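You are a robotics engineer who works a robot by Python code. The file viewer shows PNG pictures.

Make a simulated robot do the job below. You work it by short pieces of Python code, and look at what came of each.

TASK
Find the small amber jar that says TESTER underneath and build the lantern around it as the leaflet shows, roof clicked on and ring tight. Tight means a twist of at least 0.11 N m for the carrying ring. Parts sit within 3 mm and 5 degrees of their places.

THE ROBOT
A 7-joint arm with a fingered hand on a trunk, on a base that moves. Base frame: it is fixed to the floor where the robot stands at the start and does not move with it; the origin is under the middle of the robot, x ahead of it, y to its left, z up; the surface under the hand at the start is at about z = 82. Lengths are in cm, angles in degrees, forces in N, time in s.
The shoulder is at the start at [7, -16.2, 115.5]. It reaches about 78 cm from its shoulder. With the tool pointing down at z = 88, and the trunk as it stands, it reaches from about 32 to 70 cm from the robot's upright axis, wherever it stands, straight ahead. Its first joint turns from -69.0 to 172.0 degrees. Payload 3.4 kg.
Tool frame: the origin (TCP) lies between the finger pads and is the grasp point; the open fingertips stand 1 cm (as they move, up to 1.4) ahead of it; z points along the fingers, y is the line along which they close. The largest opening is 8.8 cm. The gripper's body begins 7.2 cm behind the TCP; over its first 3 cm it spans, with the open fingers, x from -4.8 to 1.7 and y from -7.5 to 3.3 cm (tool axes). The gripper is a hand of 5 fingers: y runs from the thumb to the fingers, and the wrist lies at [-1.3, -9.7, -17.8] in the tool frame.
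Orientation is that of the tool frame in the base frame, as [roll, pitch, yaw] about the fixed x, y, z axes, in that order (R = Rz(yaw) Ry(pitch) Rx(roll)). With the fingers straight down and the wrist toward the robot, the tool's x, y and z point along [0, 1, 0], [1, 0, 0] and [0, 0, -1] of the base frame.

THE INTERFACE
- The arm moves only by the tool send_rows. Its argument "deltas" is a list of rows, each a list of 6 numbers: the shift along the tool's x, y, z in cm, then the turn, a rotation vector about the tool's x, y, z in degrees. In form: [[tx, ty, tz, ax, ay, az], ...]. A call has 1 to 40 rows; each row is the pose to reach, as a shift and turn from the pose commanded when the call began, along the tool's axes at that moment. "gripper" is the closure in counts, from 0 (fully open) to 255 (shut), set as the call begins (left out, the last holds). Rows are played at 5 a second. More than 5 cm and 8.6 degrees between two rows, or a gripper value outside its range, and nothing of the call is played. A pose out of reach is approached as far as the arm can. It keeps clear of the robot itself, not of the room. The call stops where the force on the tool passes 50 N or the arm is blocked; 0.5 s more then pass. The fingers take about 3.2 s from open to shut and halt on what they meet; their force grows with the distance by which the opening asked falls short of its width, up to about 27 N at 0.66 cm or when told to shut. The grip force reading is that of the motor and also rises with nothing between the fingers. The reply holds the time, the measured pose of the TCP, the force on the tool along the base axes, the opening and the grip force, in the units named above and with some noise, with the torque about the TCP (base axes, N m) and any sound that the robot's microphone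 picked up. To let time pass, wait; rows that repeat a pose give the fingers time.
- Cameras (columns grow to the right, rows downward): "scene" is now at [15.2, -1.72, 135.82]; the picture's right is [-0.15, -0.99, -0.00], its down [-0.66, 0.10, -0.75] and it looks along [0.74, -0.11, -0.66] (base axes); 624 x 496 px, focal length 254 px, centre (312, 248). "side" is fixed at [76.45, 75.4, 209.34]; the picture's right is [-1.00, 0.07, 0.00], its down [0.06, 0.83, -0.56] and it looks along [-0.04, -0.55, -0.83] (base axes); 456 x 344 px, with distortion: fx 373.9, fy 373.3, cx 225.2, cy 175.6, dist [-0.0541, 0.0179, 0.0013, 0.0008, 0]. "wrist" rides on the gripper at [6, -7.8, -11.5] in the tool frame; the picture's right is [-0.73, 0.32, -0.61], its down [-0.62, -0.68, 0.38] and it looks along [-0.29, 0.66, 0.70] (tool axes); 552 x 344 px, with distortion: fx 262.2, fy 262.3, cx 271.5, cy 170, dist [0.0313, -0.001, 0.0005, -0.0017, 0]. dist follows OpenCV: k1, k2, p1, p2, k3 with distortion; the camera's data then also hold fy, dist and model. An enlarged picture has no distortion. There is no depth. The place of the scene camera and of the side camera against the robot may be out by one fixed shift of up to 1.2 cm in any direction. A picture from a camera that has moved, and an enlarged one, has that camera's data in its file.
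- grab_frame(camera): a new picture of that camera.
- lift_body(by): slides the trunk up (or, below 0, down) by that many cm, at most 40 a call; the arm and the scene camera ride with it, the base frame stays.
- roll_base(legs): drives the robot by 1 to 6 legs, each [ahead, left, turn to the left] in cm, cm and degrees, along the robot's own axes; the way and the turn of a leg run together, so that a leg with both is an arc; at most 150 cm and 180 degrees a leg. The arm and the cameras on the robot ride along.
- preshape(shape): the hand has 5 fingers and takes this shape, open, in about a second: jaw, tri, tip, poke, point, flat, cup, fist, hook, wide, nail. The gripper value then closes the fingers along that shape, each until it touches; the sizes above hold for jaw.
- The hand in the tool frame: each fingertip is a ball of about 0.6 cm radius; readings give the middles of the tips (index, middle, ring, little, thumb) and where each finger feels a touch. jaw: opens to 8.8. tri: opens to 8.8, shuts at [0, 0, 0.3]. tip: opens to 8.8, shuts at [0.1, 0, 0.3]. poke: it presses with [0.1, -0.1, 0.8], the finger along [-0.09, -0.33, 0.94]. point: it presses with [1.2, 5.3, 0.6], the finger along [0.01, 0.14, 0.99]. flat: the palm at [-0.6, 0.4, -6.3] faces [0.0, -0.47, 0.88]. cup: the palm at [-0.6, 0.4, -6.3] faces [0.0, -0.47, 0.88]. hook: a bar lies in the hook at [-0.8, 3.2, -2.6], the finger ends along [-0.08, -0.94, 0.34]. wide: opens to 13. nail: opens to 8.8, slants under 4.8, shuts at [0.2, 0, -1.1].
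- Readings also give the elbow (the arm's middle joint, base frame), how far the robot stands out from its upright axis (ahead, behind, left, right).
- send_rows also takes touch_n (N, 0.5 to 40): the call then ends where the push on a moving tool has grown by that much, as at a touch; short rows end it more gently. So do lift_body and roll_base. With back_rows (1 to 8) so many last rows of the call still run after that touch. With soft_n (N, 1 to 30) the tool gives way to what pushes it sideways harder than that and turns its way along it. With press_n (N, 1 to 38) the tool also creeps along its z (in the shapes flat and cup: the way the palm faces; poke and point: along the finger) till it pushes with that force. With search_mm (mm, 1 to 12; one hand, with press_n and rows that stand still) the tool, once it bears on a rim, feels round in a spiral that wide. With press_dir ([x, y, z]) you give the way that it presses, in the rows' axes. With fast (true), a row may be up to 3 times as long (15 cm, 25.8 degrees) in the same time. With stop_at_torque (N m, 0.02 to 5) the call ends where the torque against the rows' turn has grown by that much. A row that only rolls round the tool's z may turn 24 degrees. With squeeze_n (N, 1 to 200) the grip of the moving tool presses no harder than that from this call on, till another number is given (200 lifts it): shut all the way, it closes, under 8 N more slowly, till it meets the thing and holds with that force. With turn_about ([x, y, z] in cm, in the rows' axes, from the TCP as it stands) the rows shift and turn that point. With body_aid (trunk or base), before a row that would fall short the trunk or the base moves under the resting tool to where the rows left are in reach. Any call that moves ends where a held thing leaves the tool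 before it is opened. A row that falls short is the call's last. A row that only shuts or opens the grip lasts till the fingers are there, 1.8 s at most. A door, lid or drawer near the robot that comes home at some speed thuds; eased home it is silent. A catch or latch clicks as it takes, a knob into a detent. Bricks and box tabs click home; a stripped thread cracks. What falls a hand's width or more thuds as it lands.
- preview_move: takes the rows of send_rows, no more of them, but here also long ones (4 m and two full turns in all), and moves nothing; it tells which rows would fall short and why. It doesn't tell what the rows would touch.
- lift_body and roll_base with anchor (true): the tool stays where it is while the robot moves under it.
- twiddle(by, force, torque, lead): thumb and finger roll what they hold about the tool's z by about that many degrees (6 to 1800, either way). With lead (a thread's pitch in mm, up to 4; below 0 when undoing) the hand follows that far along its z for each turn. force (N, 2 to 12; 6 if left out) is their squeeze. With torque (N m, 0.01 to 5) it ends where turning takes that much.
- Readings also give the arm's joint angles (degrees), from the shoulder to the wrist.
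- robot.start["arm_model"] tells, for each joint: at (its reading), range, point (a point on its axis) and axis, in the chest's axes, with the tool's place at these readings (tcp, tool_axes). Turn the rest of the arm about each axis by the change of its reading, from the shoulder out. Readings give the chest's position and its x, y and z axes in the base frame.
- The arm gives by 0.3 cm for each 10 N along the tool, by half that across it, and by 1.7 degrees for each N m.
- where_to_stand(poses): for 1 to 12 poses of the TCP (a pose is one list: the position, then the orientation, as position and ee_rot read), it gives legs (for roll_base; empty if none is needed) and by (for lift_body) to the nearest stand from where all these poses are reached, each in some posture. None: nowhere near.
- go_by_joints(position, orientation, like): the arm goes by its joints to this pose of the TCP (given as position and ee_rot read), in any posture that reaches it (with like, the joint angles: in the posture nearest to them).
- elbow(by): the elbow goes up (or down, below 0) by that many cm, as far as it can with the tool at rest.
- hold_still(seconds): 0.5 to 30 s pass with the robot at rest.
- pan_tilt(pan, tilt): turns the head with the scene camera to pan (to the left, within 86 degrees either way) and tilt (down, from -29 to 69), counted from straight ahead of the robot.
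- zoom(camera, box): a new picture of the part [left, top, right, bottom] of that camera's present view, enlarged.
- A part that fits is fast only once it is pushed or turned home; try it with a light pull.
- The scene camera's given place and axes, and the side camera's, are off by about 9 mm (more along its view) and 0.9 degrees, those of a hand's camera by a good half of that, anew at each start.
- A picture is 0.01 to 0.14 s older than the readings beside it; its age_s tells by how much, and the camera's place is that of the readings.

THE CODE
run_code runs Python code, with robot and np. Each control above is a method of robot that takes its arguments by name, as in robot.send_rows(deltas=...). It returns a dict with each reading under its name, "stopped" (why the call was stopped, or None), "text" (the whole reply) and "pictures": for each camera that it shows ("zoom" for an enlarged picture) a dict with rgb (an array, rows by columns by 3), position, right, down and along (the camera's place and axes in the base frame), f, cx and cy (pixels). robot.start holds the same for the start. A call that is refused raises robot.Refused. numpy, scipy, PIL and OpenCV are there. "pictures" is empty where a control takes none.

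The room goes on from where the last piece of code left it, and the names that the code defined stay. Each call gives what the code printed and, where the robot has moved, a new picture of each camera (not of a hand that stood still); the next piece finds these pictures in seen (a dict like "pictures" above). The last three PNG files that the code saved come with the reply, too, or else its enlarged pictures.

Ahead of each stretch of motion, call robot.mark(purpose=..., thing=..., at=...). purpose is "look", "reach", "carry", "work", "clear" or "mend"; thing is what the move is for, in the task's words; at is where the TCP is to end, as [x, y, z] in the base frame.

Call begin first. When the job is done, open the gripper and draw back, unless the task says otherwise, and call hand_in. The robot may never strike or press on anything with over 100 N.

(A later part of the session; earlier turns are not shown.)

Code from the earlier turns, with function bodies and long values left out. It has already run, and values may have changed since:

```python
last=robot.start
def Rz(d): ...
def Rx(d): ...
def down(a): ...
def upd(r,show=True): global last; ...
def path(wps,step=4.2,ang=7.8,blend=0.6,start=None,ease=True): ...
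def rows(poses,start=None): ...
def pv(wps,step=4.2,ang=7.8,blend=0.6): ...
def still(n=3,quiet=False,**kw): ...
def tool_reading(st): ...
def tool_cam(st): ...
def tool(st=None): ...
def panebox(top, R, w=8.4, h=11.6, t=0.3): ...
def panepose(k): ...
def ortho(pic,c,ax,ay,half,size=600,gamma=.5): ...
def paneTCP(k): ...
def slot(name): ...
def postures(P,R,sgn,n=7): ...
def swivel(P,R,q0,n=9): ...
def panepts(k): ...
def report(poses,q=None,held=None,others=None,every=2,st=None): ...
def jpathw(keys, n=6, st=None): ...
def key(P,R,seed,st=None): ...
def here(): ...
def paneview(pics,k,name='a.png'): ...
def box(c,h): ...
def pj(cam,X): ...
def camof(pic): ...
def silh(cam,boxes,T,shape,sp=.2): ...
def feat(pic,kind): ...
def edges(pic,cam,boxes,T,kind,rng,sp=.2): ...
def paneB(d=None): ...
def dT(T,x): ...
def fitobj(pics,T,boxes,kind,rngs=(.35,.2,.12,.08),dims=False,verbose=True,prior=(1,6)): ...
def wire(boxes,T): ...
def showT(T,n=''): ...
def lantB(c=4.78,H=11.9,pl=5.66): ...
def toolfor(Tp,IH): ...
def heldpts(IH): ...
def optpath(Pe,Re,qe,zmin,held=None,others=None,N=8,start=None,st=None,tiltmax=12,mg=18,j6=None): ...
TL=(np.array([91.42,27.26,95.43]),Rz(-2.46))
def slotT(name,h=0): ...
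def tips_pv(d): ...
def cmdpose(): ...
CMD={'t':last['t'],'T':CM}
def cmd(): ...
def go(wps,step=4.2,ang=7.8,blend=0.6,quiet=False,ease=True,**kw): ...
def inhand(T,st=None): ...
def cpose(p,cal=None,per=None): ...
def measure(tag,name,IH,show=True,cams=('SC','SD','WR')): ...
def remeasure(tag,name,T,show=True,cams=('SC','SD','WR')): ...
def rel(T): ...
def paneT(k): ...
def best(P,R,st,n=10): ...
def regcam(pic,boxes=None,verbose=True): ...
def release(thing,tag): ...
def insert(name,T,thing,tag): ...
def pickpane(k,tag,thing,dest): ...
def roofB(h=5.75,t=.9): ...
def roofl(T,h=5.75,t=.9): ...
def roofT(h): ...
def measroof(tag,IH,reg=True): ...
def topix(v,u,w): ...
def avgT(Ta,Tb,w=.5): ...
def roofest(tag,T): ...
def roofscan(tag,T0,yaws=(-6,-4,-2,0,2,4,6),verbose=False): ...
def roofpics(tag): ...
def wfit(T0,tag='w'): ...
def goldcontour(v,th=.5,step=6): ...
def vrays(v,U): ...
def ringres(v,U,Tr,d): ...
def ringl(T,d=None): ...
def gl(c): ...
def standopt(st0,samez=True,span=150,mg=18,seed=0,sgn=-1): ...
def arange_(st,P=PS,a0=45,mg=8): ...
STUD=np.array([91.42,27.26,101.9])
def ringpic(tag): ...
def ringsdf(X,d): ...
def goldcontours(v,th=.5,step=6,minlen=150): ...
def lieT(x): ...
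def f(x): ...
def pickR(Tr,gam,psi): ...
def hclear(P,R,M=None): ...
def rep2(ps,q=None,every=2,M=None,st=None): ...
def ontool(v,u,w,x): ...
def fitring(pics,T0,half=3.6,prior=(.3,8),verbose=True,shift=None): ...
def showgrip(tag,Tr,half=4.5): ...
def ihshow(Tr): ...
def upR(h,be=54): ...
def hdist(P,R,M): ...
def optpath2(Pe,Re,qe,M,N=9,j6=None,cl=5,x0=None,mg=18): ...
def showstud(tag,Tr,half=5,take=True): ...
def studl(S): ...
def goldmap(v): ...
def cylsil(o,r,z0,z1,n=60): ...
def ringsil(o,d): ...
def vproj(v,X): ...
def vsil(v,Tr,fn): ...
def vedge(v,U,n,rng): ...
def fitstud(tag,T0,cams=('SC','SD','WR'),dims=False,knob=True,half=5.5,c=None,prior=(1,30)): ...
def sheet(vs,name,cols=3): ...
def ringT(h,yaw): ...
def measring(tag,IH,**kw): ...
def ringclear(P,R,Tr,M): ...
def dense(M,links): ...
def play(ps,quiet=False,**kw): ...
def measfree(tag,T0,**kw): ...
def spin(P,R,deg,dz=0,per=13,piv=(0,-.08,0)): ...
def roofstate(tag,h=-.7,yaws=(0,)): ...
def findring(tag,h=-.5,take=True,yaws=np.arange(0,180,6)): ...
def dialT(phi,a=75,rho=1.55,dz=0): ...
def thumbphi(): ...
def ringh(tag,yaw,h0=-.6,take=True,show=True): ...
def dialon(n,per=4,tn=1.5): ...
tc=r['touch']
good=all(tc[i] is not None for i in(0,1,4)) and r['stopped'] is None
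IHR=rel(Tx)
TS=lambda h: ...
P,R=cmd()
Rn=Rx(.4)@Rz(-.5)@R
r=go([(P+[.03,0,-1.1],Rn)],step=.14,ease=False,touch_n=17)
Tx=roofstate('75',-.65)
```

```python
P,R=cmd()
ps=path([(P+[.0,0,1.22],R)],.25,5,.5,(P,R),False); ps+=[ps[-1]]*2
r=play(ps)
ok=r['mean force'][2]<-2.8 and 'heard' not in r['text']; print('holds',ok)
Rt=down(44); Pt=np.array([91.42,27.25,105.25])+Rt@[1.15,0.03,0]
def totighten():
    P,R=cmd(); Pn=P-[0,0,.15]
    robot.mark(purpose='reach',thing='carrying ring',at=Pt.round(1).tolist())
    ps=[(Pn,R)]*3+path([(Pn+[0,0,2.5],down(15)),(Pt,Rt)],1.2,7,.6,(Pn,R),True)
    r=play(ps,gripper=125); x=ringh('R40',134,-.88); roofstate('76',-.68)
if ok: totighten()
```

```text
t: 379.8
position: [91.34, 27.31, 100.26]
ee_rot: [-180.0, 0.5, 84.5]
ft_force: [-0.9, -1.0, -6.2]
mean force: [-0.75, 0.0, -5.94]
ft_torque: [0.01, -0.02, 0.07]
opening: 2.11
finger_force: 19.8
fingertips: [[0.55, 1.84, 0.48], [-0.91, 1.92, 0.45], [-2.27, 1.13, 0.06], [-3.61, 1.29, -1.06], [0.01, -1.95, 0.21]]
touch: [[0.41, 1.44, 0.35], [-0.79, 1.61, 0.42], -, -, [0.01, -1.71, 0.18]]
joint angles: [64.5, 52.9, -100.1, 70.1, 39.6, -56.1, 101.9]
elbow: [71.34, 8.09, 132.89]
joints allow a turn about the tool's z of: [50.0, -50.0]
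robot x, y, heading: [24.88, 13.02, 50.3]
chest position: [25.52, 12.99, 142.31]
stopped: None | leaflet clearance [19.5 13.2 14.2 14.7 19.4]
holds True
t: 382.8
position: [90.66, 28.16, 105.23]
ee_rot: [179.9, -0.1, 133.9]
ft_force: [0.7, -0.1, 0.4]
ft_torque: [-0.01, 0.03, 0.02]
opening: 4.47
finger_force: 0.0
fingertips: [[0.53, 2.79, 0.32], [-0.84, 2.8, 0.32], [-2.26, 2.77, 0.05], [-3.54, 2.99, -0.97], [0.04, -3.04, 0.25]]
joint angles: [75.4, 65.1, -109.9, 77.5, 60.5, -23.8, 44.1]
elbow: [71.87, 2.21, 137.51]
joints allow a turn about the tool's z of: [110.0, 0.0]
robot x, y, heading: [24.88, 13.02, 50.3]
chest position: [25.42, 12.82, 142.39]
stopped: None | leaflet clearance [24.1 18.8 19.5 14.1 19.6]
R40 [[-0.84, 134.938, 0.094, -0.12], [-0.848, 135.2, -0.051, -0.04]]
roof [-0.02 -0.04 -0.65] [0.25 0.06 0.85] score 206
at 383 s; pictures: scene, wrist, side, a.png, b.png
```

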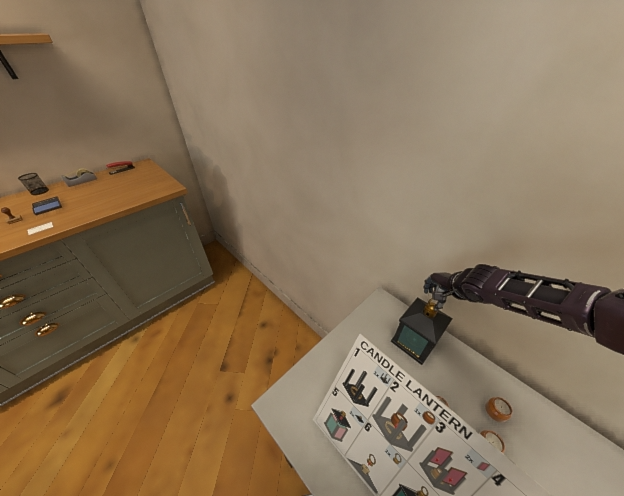

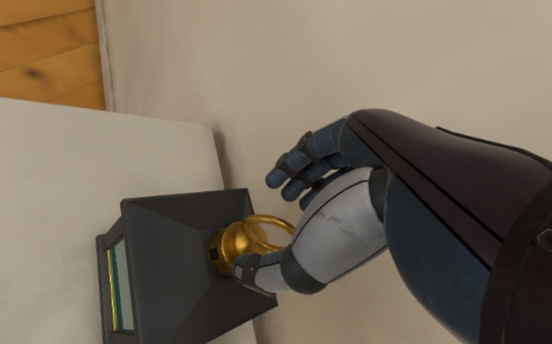

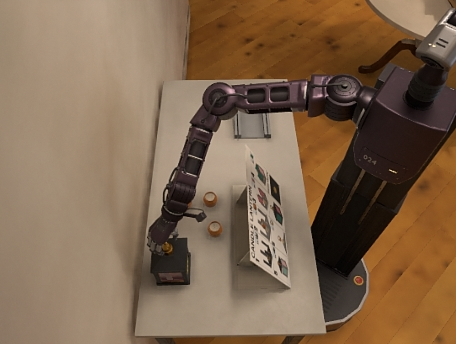

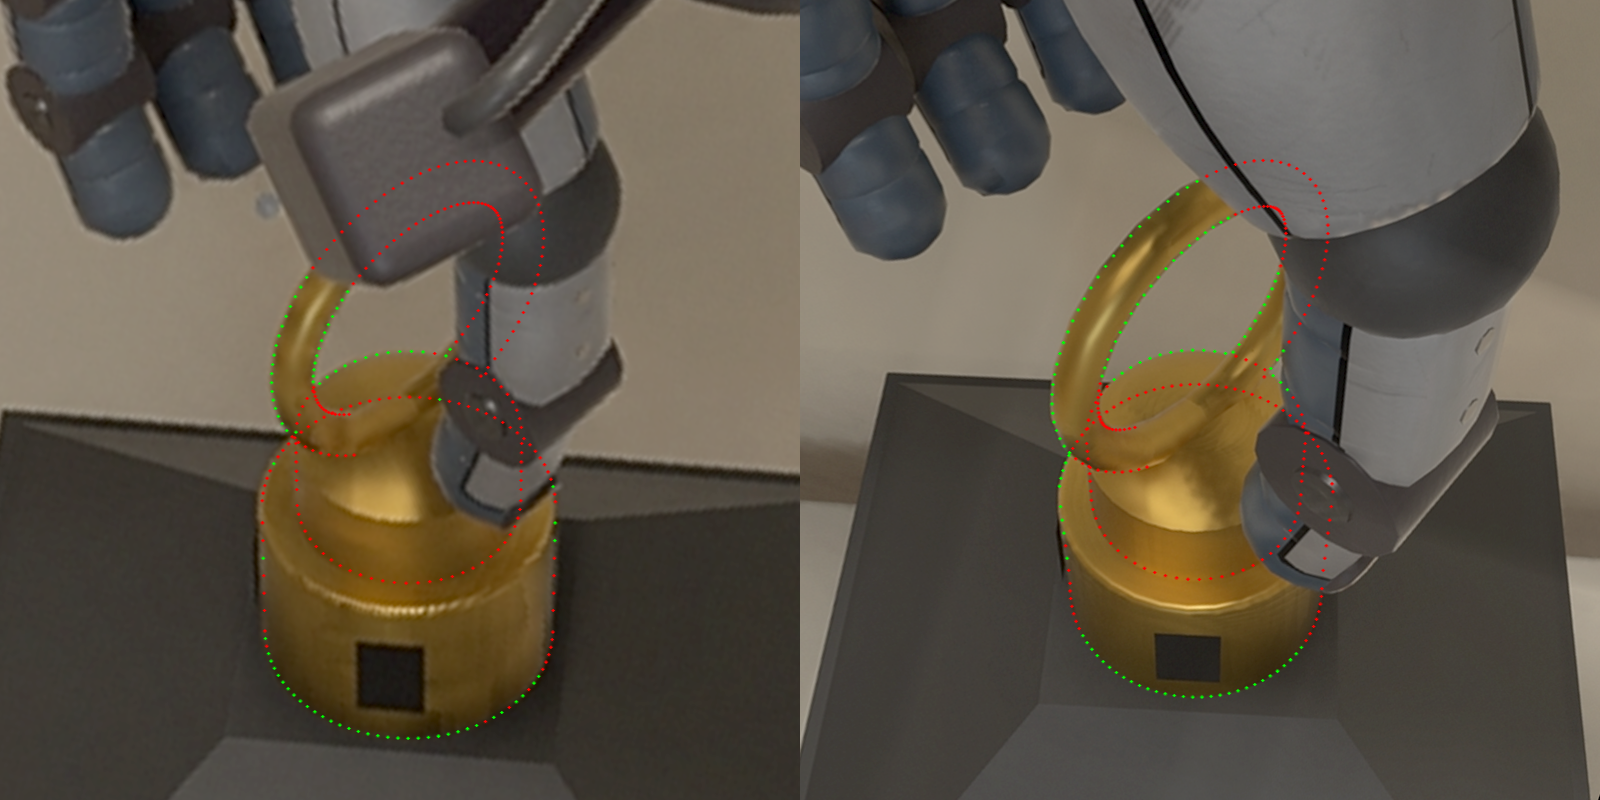

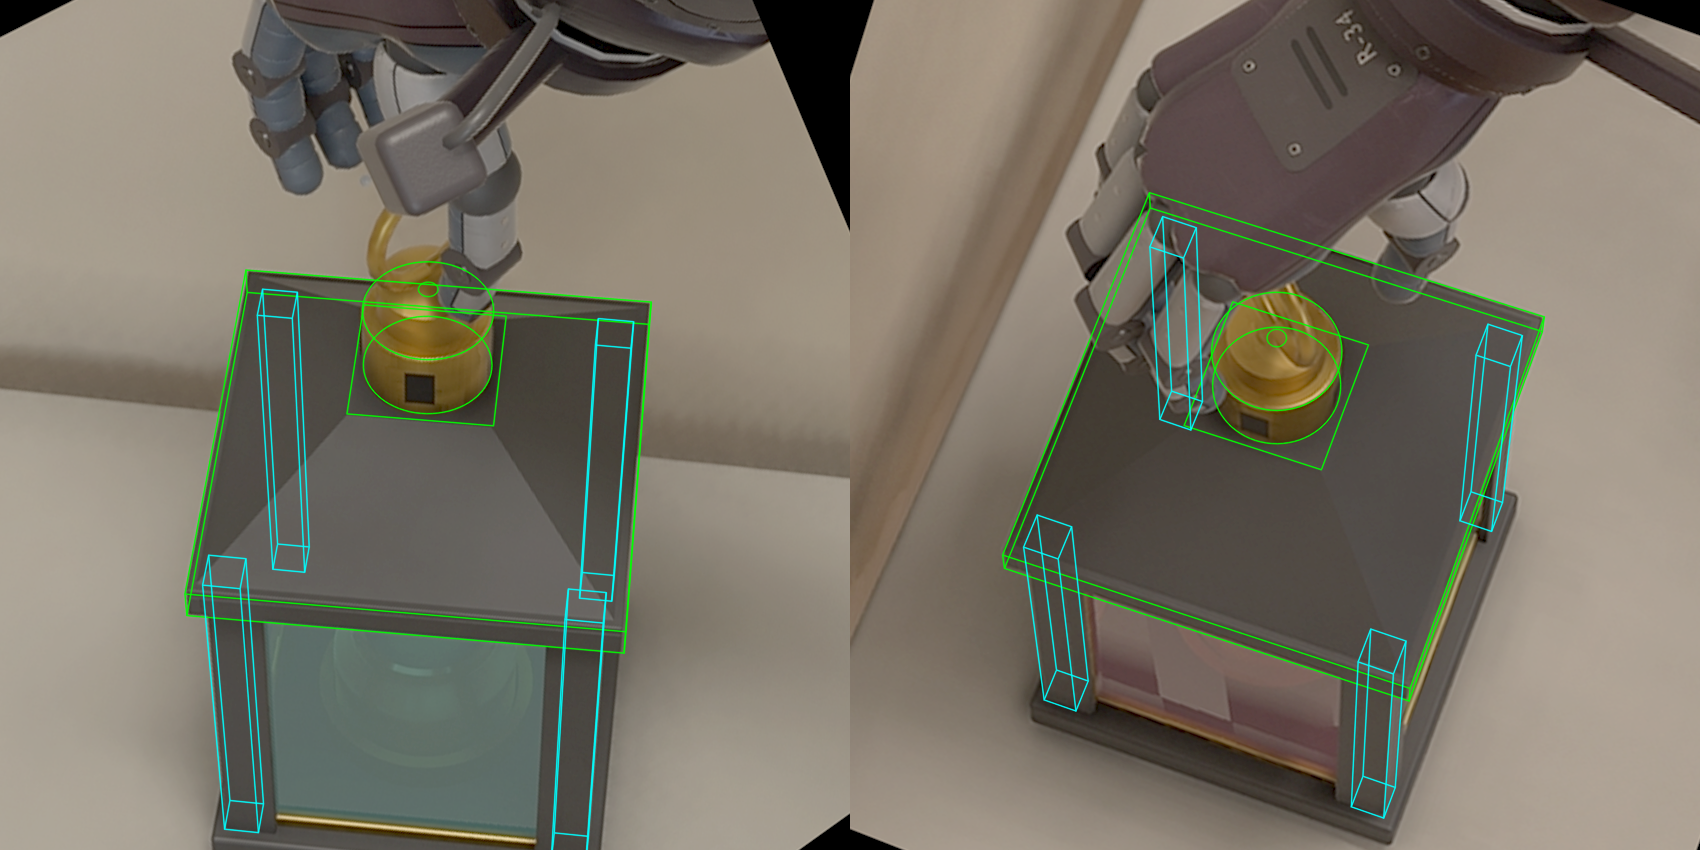

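```python
print(last['text'])
print(cmd())
```

```text
t: 382.8
position: [90.66, 28.16, 105.23]
ee_rot: [179.9, -0.1, 133.9]
ft_force: [0.7, -0.1, 0.4]
ft_torque: [-0.01, 0.03, 0.02]
opening: 4.47
finger_force: 0.0
shape: jaw
fingertips: [[0.53, 2.79, 0.32], [-0.84, 2.8, 0.32], [-2.26, 2.77, 0.05], [-3.54, 2.99, -0.97], [0.04, -3.04, 0.25]]
joint angles: [75.4, 65.1, -109.9, 77.5, 60.5, -23.8, 44.1]
elbow: [71.87, 2.21, 137.51]
joints allow a turn about the tool's z of: [110.0, 0.0]
trunk travel left (down, up): [-91.0, 3.0]
robot x, y, heading: [24.88, 13.02, 50.3]
stands out: [59.0, 26.1, 26.1, 49.9]
chest position: [25.42, 12.82, 142.39]
chest axes: [[0.6376, 0.7704, -0.0006], [-0.7704, 0.6376, 0.0024], [0.0022, -0.0011, 1.0]]
head pan, tilt: [-8.4, 41.6]
(array([ 90.64,  28.1 , 105.25]), array([[-0.69,  0.72,  0.  ],
       [ 0.72,  0.69,  0.  ],
       [ 0.  ,  0.  , -1.  ]]))
at 383 s; pictures: none, as the robot has not moved
```

```python
P,R=cmd()
print(robot.preview_move(deltas=rows(spin(P,R,60,per=10,piv=(-1.15,0,0)),(P,R)))['text'])
robot.mark(purpose='work',thing='carrying ring',at=[float(x) for x in P])
r=still(9,gripper=236,squeeze_n=20); CMD['t']=last['t']
print(r['text'])
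```

```text
every row is in reach
fingertips at the last pose, as now bent (base frame): [[94.6, 28.1, 105.0], [94.2, 26.8, 105.0], [93.8, 25.4, 105.3], [93.7, 24.2, 106.3], [88.9, 29.2, 105.1]]
t: 385.4
position: [90.68, 28.15, 105.24]
ee_rot: [179.9, -0.1, 133.9]
ft_force: [-0.1, 0.3, 0.1]
mean force: [-0.08, -0.21, -0.05]
ft_torque: [0.03, -0.01, 0.01]
opening: 0.57
finger_force: 0.0
fingertips: [[0.47, 0.99, 0.34], [-0.95, 0.95, 0.28], [-2.3, 0.97, -0.05], [-3.57, 1.02, -0.98], [-0.02, -1.06, 0.34]]
joint angles: [75.5, 65.1, -109.9, 77.4, 60.6, -23.8, 44.0]
elbow: [71.87, 2.21, 137.51]
joints allow a turn about the tool's z of: [110.0, 0.0]
robot x, y, heading: [24.88, 13.02, 50.3]
chest position: [25.42, 12.82, 142.39]
stopped: None | leaflet clearance [24.2 18.9 19.6 14.2 19.6]
t: 385.4
position: [90.68, 28.15, 105.24]
ee_rot: [179.9, -0.1, 133.9]
ft_force: [-0.1, 0.3, 0.1]
mean force: [-0.08, -0.21, -0.05]
ft_torque: [0.03, -0.01, 0.01]
opening: 0.57
finger_force: 0.0
shape: jaw
fingertips: [[0.47, 0.99, 0.34], [-0.95, 0.95, 0.28], [-2.3, 0.97, -0.05], [-3.57, 1.02, -0.98], [-0.02, -1.06, 0.34]]
joint angles: [75.5, 65.1, -109.9, 77.4, 60.6, -23.8, 44.0]
elbow: [71.87, 2.21, 137.51]
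joints allow a turn about the tool's z of: [110.0, 0.0]
trunk travel left (down, up): [-91.0, 3.0]
robot x, y, heading: [24.88, 13.02, 50.3]
stands out: [57.7, 26.1, 26.1, 49.9]
chest position: [25.42, 12.82, 142.39]
chest axes: [[0.6376, 0.7704, -0.0006], [-0.7704, 0.6376, 0.0024], [0.0022, -0.001, 1.0]]
head pan, tilt: [-8.4, 41.6]
at 385 s; pictures: scene, wrist, side
```

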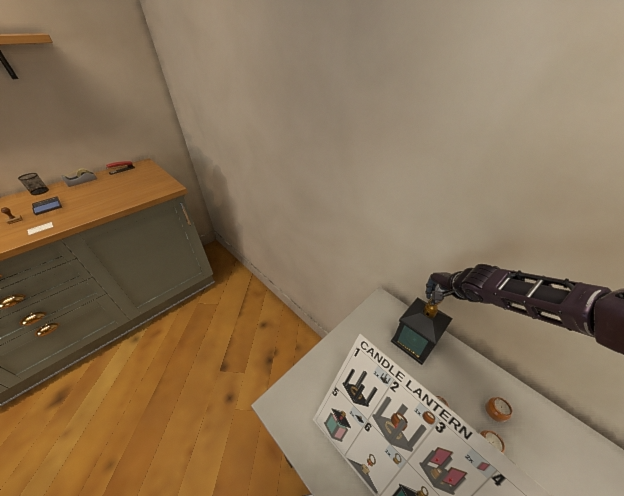

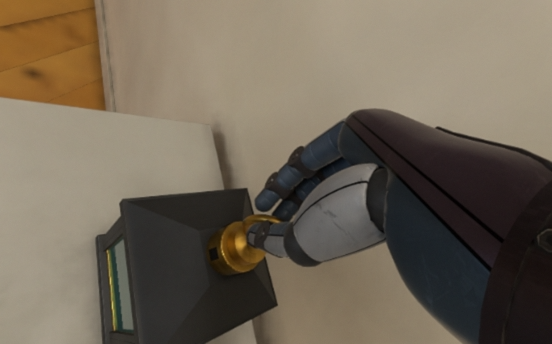

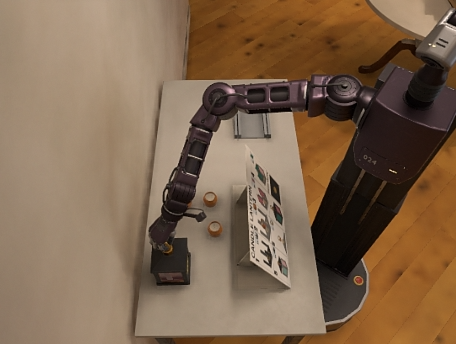

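```python
PIV=np.array([-1.15,-0.03,0])
def tstage(deg,shift=(0,0,0),per=2,tq=0.17):
    P,R=cmd()
    ps=spin(P,R,deg,per=per,piv=PIV); n=len(ps)
    ps=[(p+np.array(shift)*(i+1)/n,r) for i,(p,r) in enumerate(ps)]
    r=play(ps+[ps[-1]]*3,quiet=True,stop_at_torque=tq)
    F=np.array(r.get('mean force',r.get('mean_force',r['ft_force']))); T=np.array(r['ft_torque'])
    Pm,Rm=tool(); ax=np.array([STUD[0],STUD[1],Pm[2]])
    Tz=T[2]+np.cross((Pm-ax)/100,F)[2]
    print('t',r['t'],'yaw',r['ee_rot'][2],'F',F,'Ftool',np.round(Rm.T@F,2),'T',T,'Tz_axis %.3f'%Tz,'open',r['opening'],'ff',r['finger_force'],'stop',r['stopped'],'heard',r.get('heard'))
    print('   ',[l for l in r['text'].split('\n') if 'touch' in l or 'fingertips' in l])
    return r,F,Tz
r,F,Tz=tstage(14)
print(r.keys())
```

```text
t 388.3 yaw 120.1 F [-0.74 -1.44 -0.21] Ftool [-0.88 -1.36  0.22] T [-0.03 -0.01  0.01] Tz_axis 0.025 open 0.66 ff 0.0 stop None heard None
    ['fingertips: [[0.47, 0.99, 0.34], [-0.95, 0.95, 0.28], [-2.3, 0.97, -0.05], [-3.57, 1.02, -0.98], [-0.02, -1.02, 0.33]]', 'touch: [-, -, [-2.41, 0.61, 0.03], -, [0.15, -0.66, 0.26]]']
dict_keys(['stopped', 'text', 't', 'position', 'ee_rot', 'ft_force', 'mean force', 'ft_torque', 'opening', 'finger_force', 'shape', 'fingertips', 'touch', 'joint angles', 'elbow', "joints allow a turn about the tool's z of", 'trunk travel left (down, up)', 'robot x, y, heading', 'stands out', 'chest position', 'chest axes', 'head pan, tilt', 'pictures'])
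at 388 s; pictures: scene, wrist, side
```

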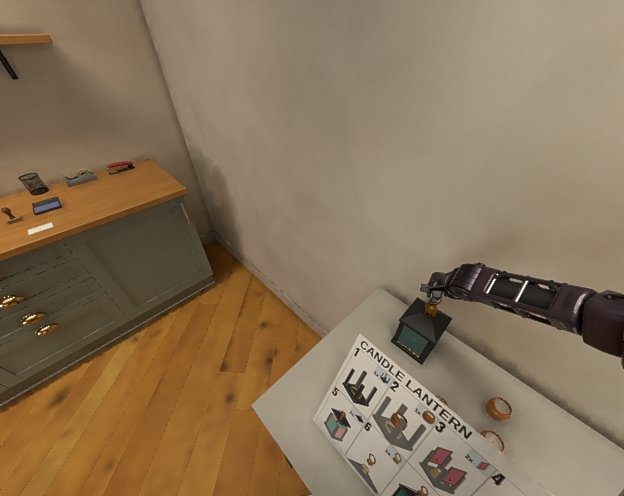

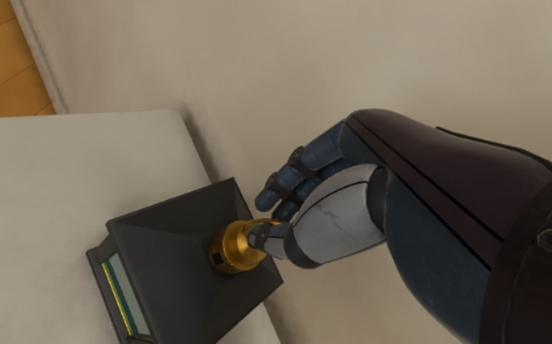

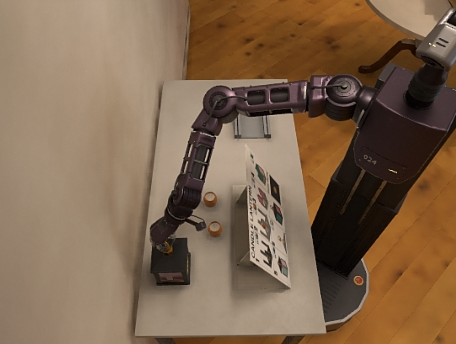

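```python
r,F,Tz=tstage(7,shift=(F[0]/22,F[1]/22,0))
if np.hypot(*F[:2])<2.2 and Tz<0.12 and not r['stopped'] and not r.get('heard'):
    r,F,Tz=tstage(7,shift=(F[0]/22,F[1]/22,0))
```

```text
t 390.3 yaw 113.0 F [-1.13 -1.43  0.32] Ftool [-0.87 -1.6  -0.32] T [0.01 0.05 0.1 ] Tz_axis 0.118 open 0.72 ff 0.1 stop None heard None
    ['fingertips: [[0.47, 0.99, 0.34], [-0.95, 0.95, 0.28], [-2.3, 0.97, -0.05], [-3.57, 1.02, -0.98], [-0.02, -1.02, 0.33]]', 'touch: [-, -, [-2.41, 0.6, -0.03], -, [0.09, -0.59, 0.39]]']
t 392.1 yaw 106.3 F [ 0.04 -0.29  0.33] Ftool [-0.29 -0.04 -0.33] T [0.01 0.01 0.13] Tz_axis 0.131 open 0.64 ff 0.1 stop None heard None
    ['fingertips: [[0.47, 0.99, 0.34], [-0.95, 0.95, 0.28], [-2.47, 1.13, 0.05], [-3.57, 1.02, -0.98], [-0.01, -1.01, 0.18]]', 'touch: [-, -, [-2.42, 0.65, 0.0], -, [0.11, -0.46, 0.29]]']
at 392 s; pictures: scene, wrist, side
```

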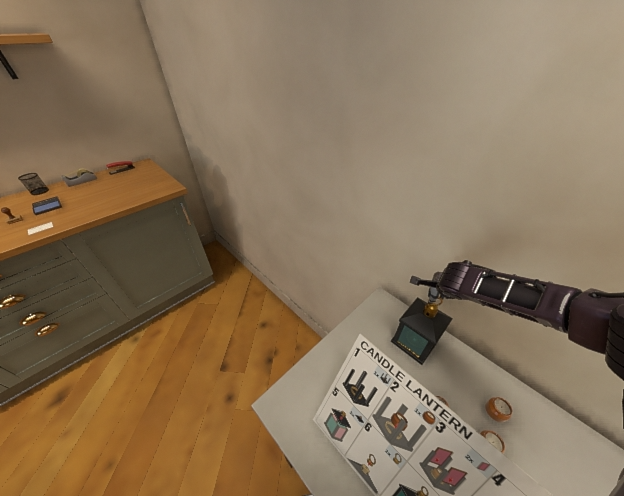

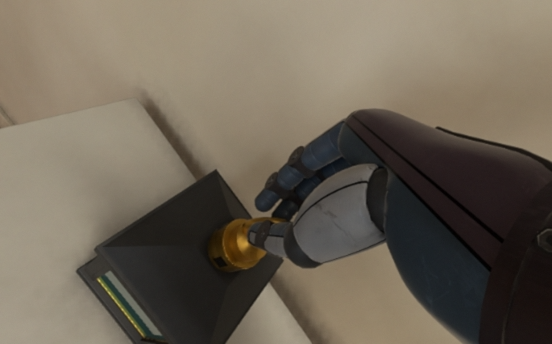

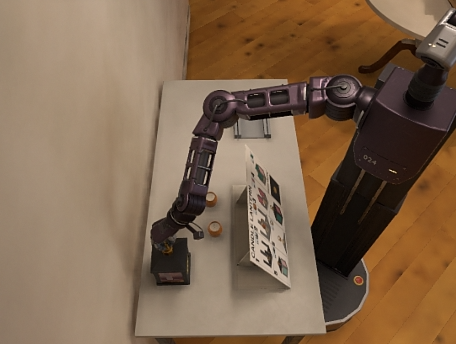

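```python
r,F,Tz=tstage(7,shift=(F[0]/22,F[1]/22,0))
```

```text
t 394.0 yaw 99.4 F [0.49 0.29 0.44] Ftool [ 0.21  0.53 -0.44] T [-0.04 -0.01  0.19] Tz_axis 0.185 open 0.67 ff 0.1 stop None heard None
    ['fingertips: [[0.47, 0.99, 0.34], [-0.95, 0.95, 0.28], [-2.41, 1.0, -0.01], [-3.57, 1.02, -0.98], [-0.03, -1.06, 0.3]]', 'touch: [-, -, [-2.47, 0.74, 0.13], -, [0.07, -0.67, 0.28]]']
at 394 s; pictures: scene, wrist, side
```

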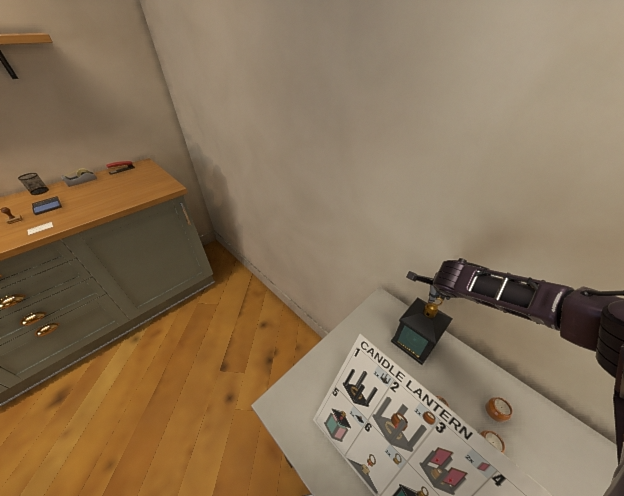

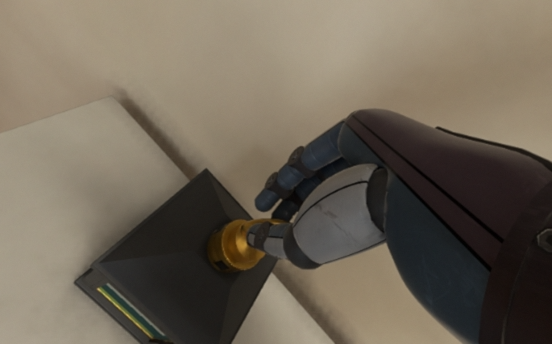

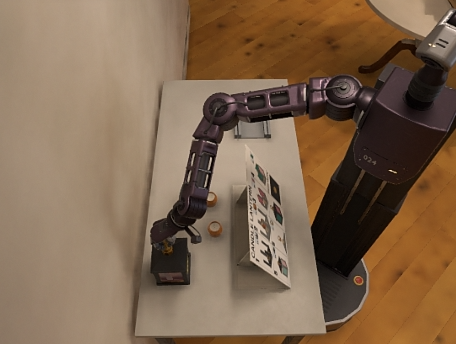

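```python
g=robot.grab_frame(camera='side'); print(g['text']); print(g.keys())
x=ringh('R41',110,h0=-.85)
```

```text
taken
dict_keys(['stopped', 'text', 'taken', 'pictures'])
R41 [[-0.82, 119.844, 0.106, -0.074], [-0.829, 117.648, -0.016, -0.005]]
at 394 s; pictures: a.png
```

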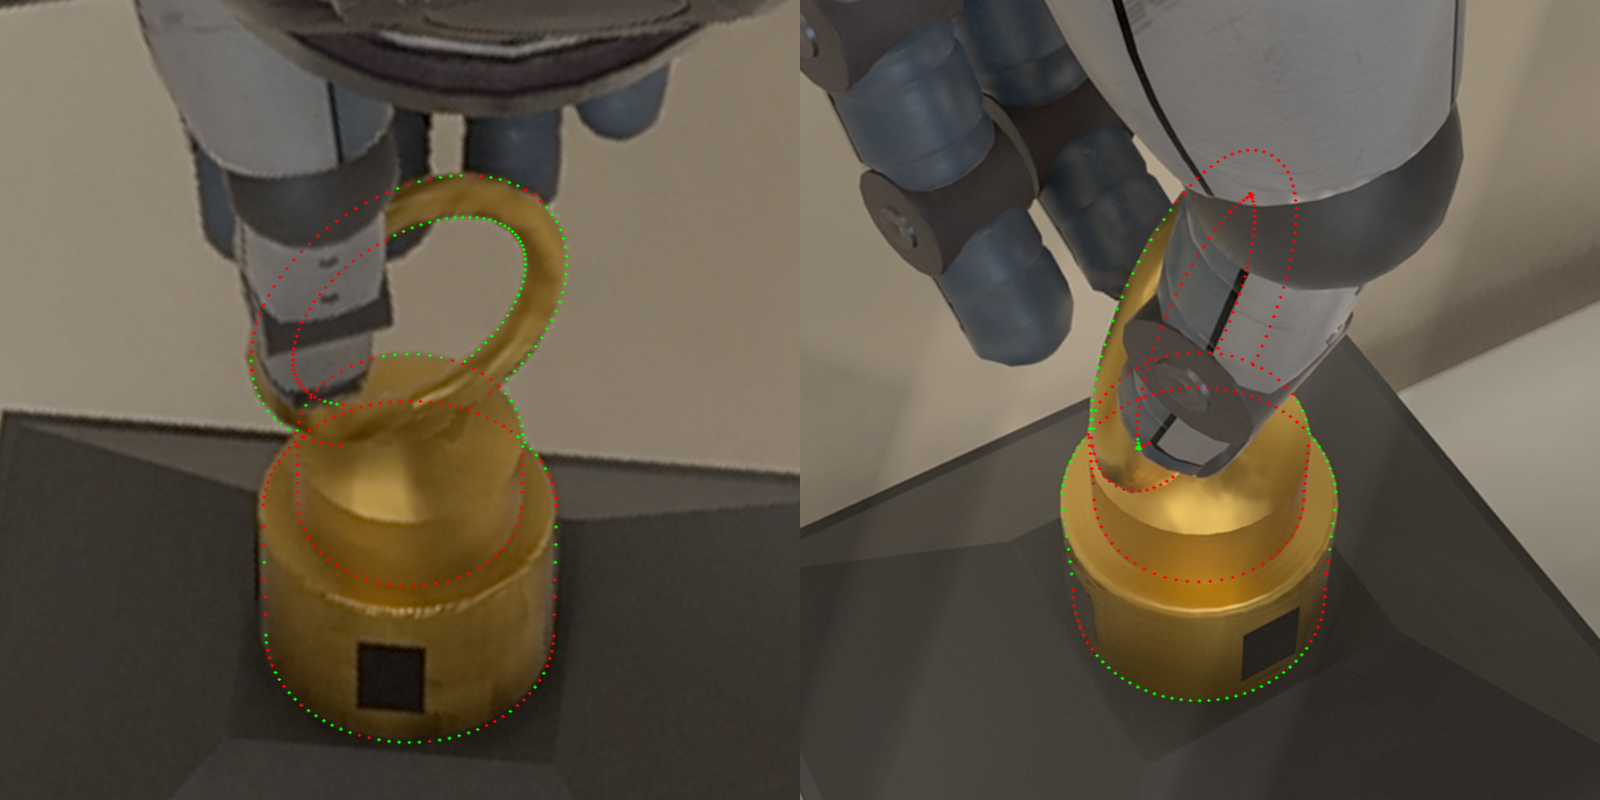

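```python
for i in range(2):
    r=upd(robot.hold_still(seconds=0.5),False); CMD['t']=last['t']
    print(r['t'],r['ft_force'],r.get('mean force'),r['ft_torque'],r.get('heard'))
print(r['text'])
```

```text
394.5 [0.3, 0.0, 0.3] [0.89, 0.67, 0.33] [-0.03, -0.01, 0.22] None
395.0 [1.3, -0.2, -0.1] [0.52, 0.6, 0.02] [-0.04, -0.05, 0.2] None
t: 395.0
position: [91.27, 28.23, 105.27]
ee_rot: [-180.0, -0.2, 99.4]
ft_force: [1.3, -0.2, -0.1]
mean force: [0.52, 0.6, 0.02]
ft_torque: [-0.04, -0.05, 0.2]
opening: 0.69
finger_force: 0.0
shape: jaw
fingertips: [[0.47, 0.99, 0.34], [-0.95, 0.95, 0.28], [-2.25, 1.0, -0.05], [-3.57, 1.02, -0.98], [-0.04, -0.99, 0.25]]
touch: [-, -, [-2.36, 0.68, 0.12], -, [0.08, -0.6, 0.23]]
joint angles: [69.7, 60.6, -99.5, 80.4, 40.7, -51.7, 87.9]
elbow: [72.1, 4.5, 136.08]
trunk travel left (down, up): [-91.0, 3.0]
robot x, y, heading: [24.88, 13.02, 50.3]
stands out: [57.4, 26.1, 26.1, 48.3]
chest position: [25.43, 12.86, 142.39]
chest axes: [[0.6376, 0.7704, -0.0009], [-0.7704, 0.6376, 0.0023], [0.0023, -0.0008, 1.0]]
head pan, tilt: [-8.4, 41.6]
at 395 s; pictures: scene, wrist, side
```

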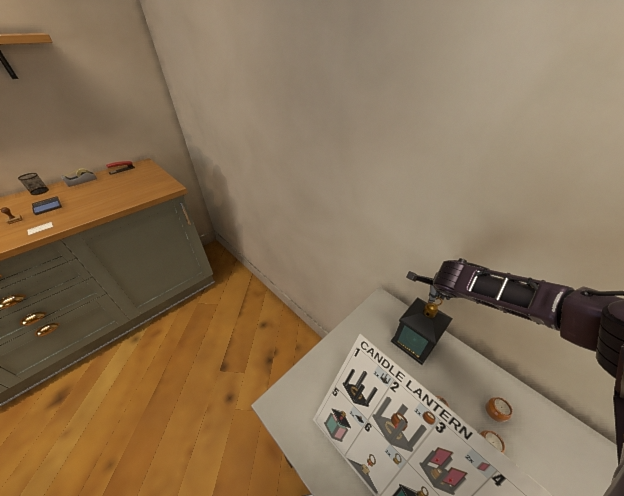

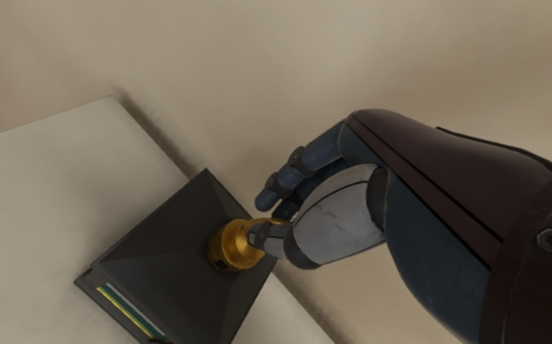

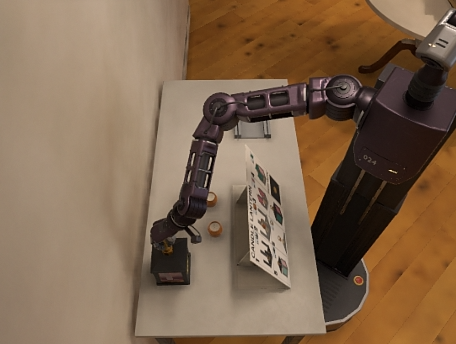

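```python
P,R=cmd()
PE=np.array([85.,22.,120.])
robot.mark(purpose='clear',thing='carrying ring',at=PE.tolist())
ps=spin(P,R,-13,per=3,piv=PIV); n=len(ps); sh=R@np.array([0,.05,0])
ps=[(p+sh*(i+1)/n,r_) for i,(p,r_) in enumerate(ps)]
Pq,Rq=ps[-1]
pv([(Pq,Rq),(Pq+[0,0,5],Rq),(PE,Rq)])
r=play(ps,quiet=True); print(r['ft_force'],r['ft_torque'],r.get('touch'),r.get('heard'),r['stopped'])
r=still(3,quiet=True,gripper=125); CMD['t']=last['t']; print(r['opening'],r['ft_force'],r['ft_torque'],r.get('touch'),r.get('heard'))
```

```text
8 rows: every row is in reach
fingertips at the last pose, as now bent (base frame): [[85.5, 22.9, 119.7], [86.1, 21.6, 119.7], [86.7, 20.4, 120.0], [87.2, 19.2, 121.0], [84.0, 21.8, 119.8]]
[-0.1, 0.1, -0.4] [-0.02, -0.03, 0.11] [None, None, [-2.45, 0.4, 0.02], None, [0.21, -0.39, 0.13]] None None
4.43 [-0.6, -0.6, -0.6] [-0.01, -0.01, 0.0] None None
at 398 s; pictures: scene, wrist, side
```

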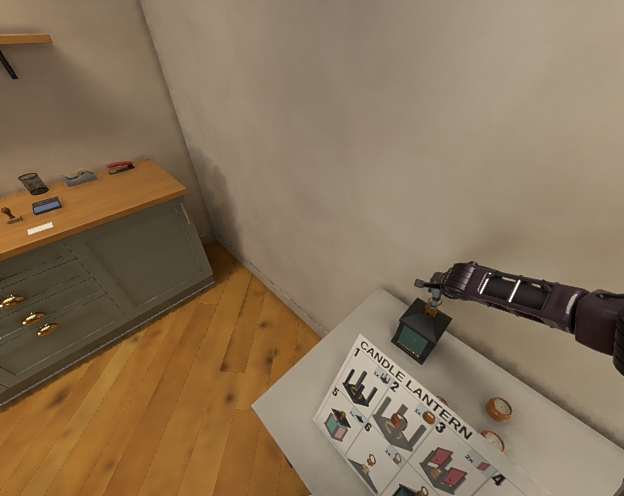

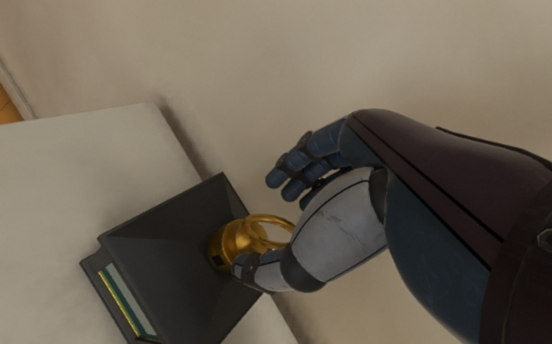

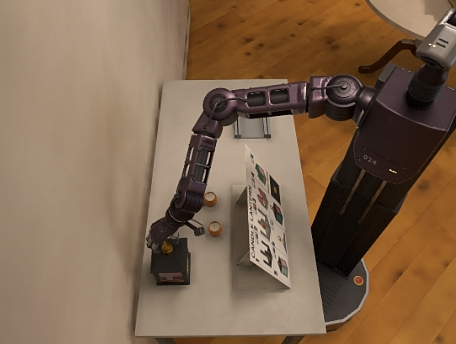

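```python
Tx=roofstate('77',-.66)
x=ringh('R42',118,h0=-.85)
P,R=cmd()
for PE in ([85.,22.,120.],[84.,18.,123.],[83,14,124]):
    pv([(P+[0,0,5],R),(np.array(PE,float),R)])
```

```text
roof [-0.01 -0.03 -0.66] [ 0.16 -0.02  0.79] score 208
R42 [[-0.804, 118.051, 0.081, -0.085], [-0.804, 117.563, -0.064, 0.091]]
6 rows: every row is in reach
fingertips at the last pose, as now bent (base frame): [[87.3, 23.5, 119.6], [87.8, 22.2, 119.6], [88.4, 20.9, 119.9], [89.0, 19.8, 120.9], [82.2, 20.9, 119.6]]
7 rows: every row is in reach
fingertips at the last pose, as now bent (base frame): [[86.3, 19.5, 122.6], [86.8, 18.2, 122.6], [87.4, 16.9, 122.9], [88.0, 15.8, 123.9], [81.2, 16.9, 122.6]]
8 rows: every row is in reach
fingertips at the last pose, as now bent (base frame): [[85.3, 15.5, 123.6], [85.8, 14.2, 123.6], [86.4, 12.9, 123.9], [87.0, 11.8, 124.9], [80.2, 12.9, 123.5]]
at 398 s; pictures: scene, wrist, side, b.png, a.png
```

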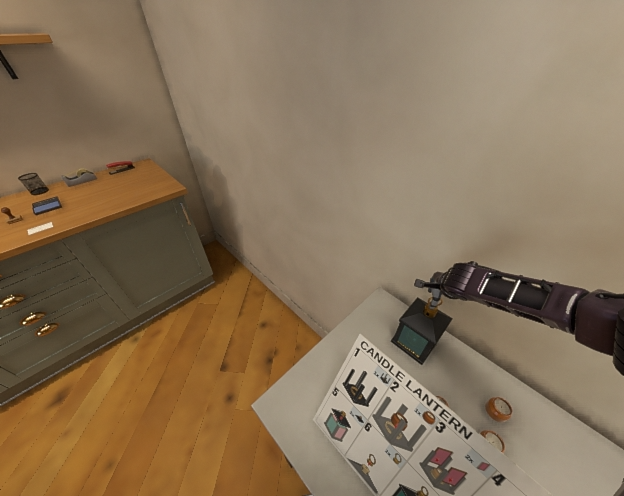

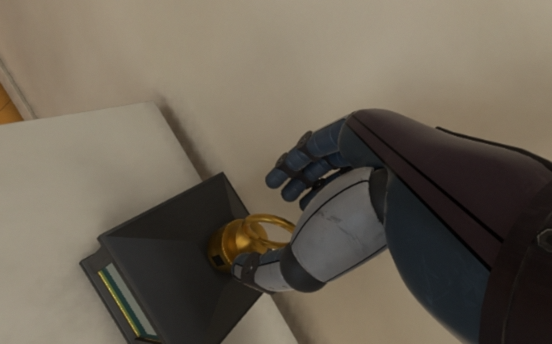

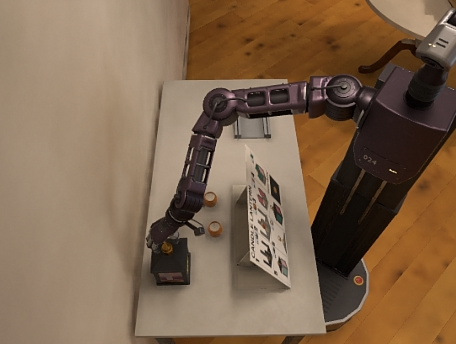

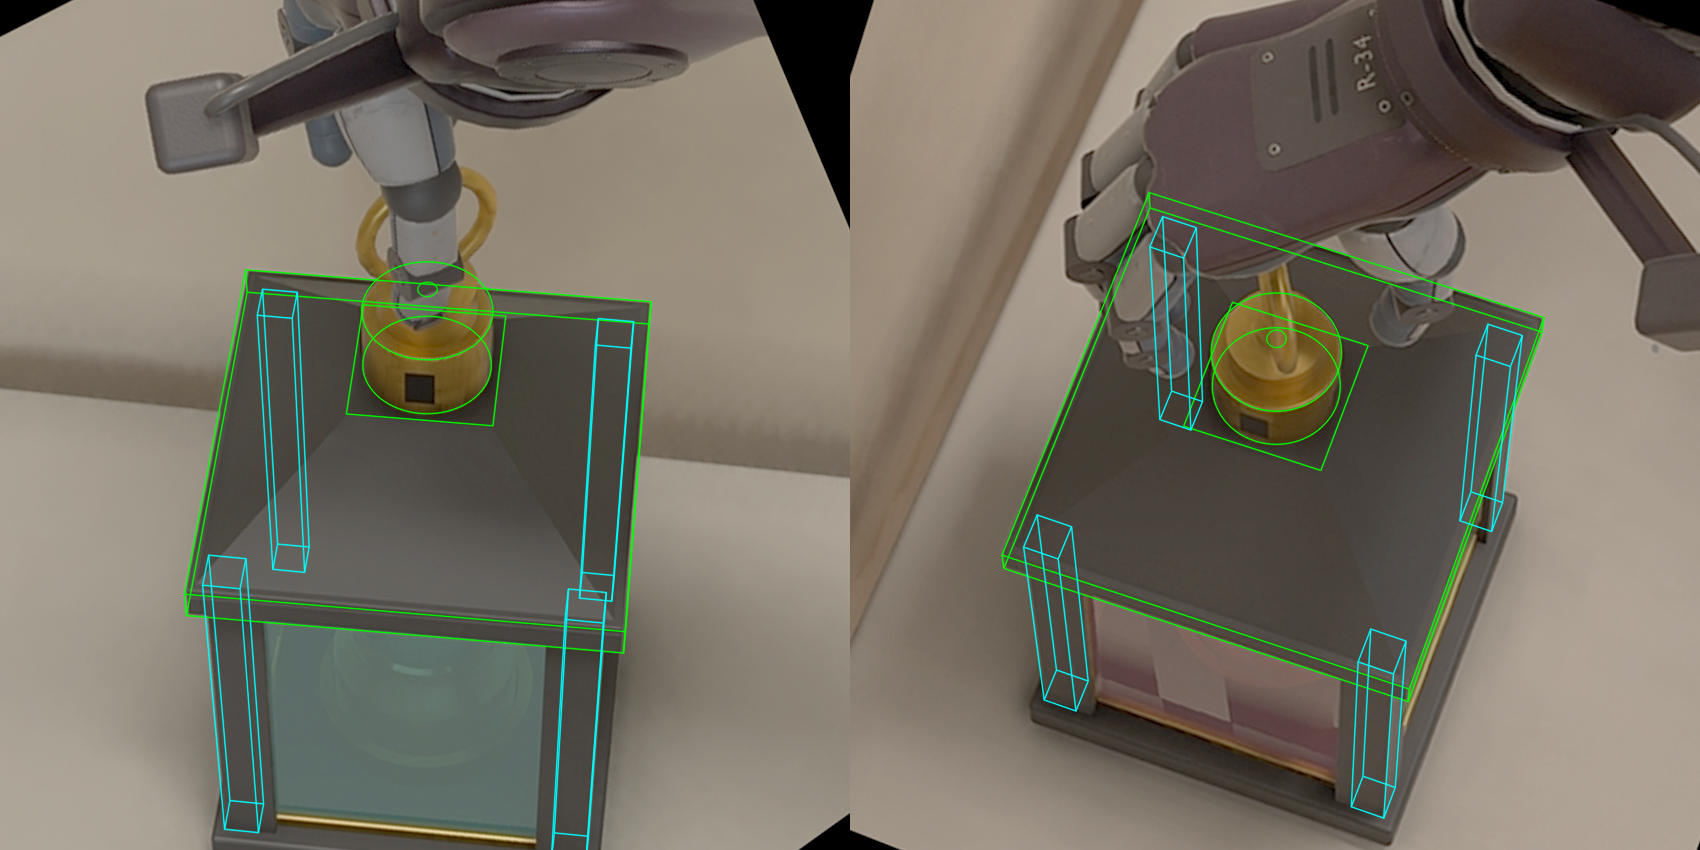

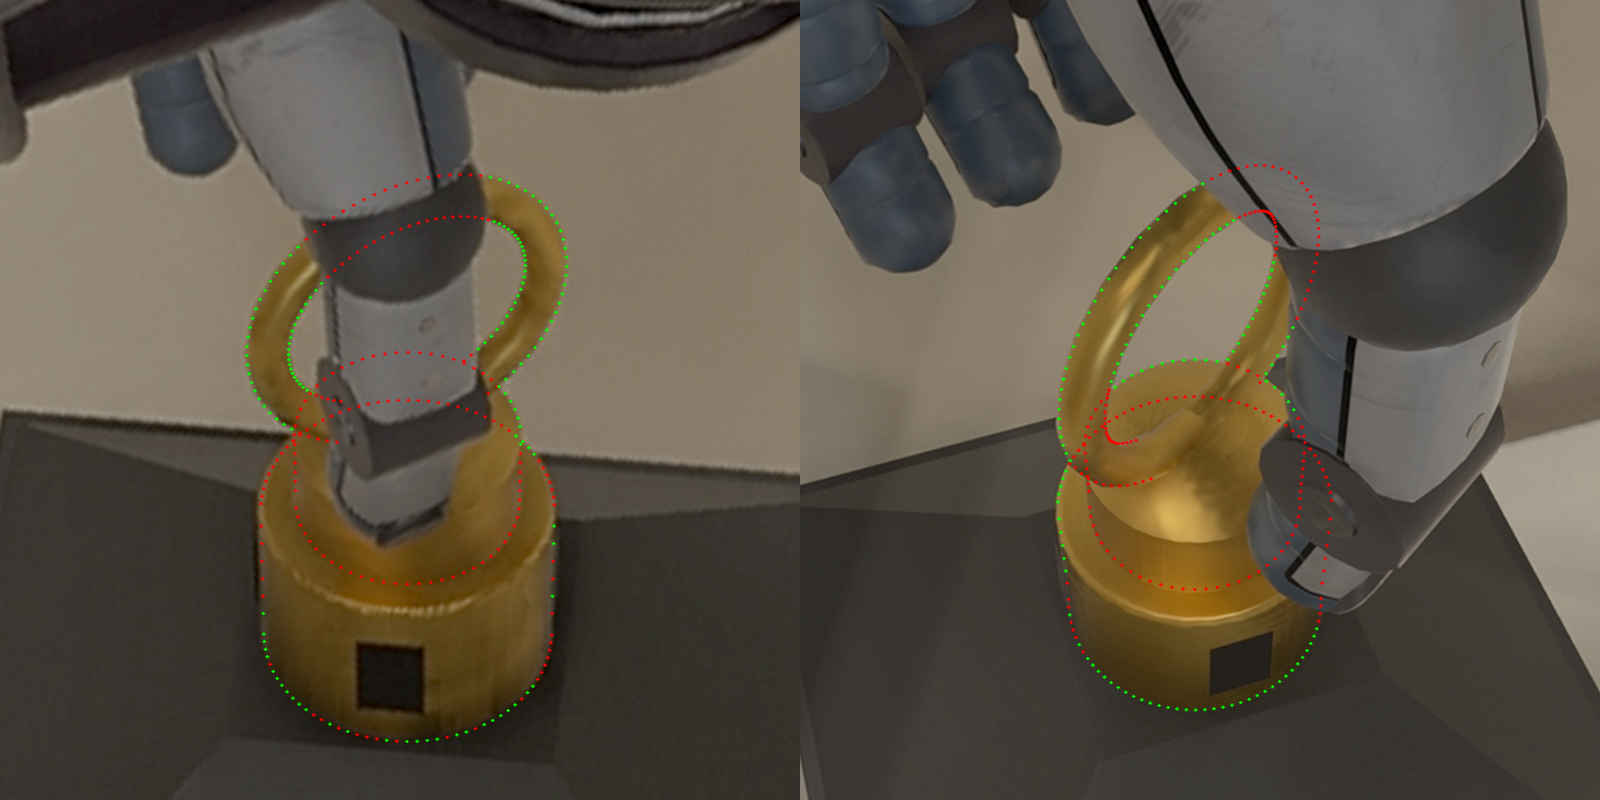

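```python
P,R=cmd(); PE=np.array([85.,22.,120.])
robot.mark(purpose='clear',thing='carrying ring',at=PE.tolist())
r=go([(P+[0,0,6],R),(PE,R)],gripper=0)
print(r.get('heard'))
```

```text
t: 399.8
position: [85.09, 22.03, 120.09]
ee_rot: [-179.7, 0.0, 111.9]
ft_force: [0.4, -0.1, 0.9]
ft_torque: [0.04, 0.01, 0.0]
opening: 8.29
finger_force: 0.0
fingertips: [[0.47, 4.86, 0.19], [-0.89, 5.04, 0.28], [-2.2, 5.17, -0.03], [-3.47, 4.6, -1.5], [0.01, -4.92, 0.08]]
joint angles: [84.4, 85.7, -93.2, 114.3, 51.9, -64.7, 67.5]
elbow: [68.81, -7.36, 141.74]
joints allow a turn about the tool's z of: [20.0, -110.0]
robot x, y, heading: [24.88, 13.02, 50.3]
chest position: [25.38, 12.77, 142.4]
stopped: None | leaflet clearance [27.6 26.6 22.9 23.2 17.3]
None
at 400 s; pictures: scene, wrist, side
```

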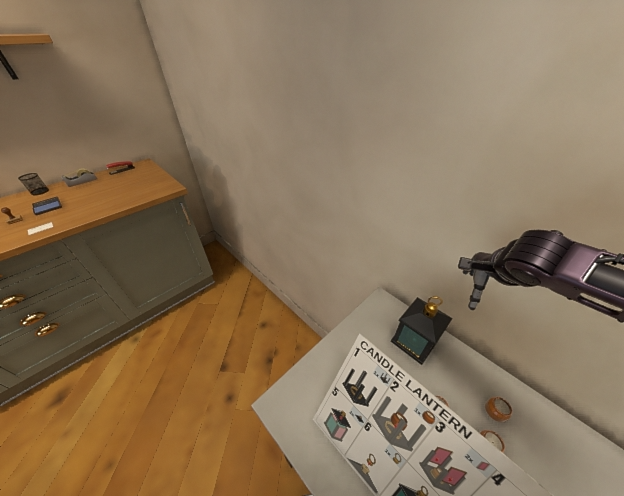

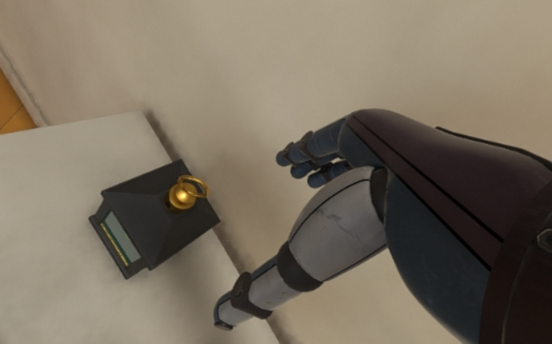

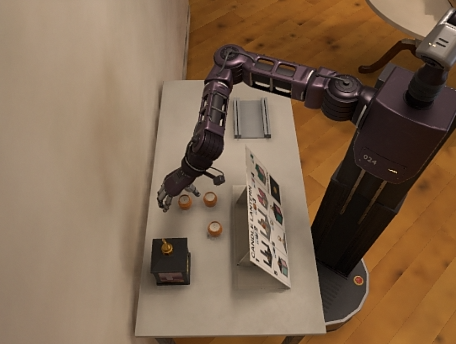

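```python
Tx=roofstate('78',-.66)
from PIL import Image
z=robot.zoom(camera='scene',box=[300,280,540,496])['pictures']['zoom']; Image.fromarray(z['rgb']).save('c.png')
z=robot.zoom(camera='side',box=[120,80,340,310])['pictures']['zoom']; Image.fromarray(z['rgb']).save('d.png')
```

```text
roof [-0.04 -0.06 -0.64] [ 0.21 -0.02  0.79] score 205
at 400 s; pictures: b.png, c.png, d.png
```

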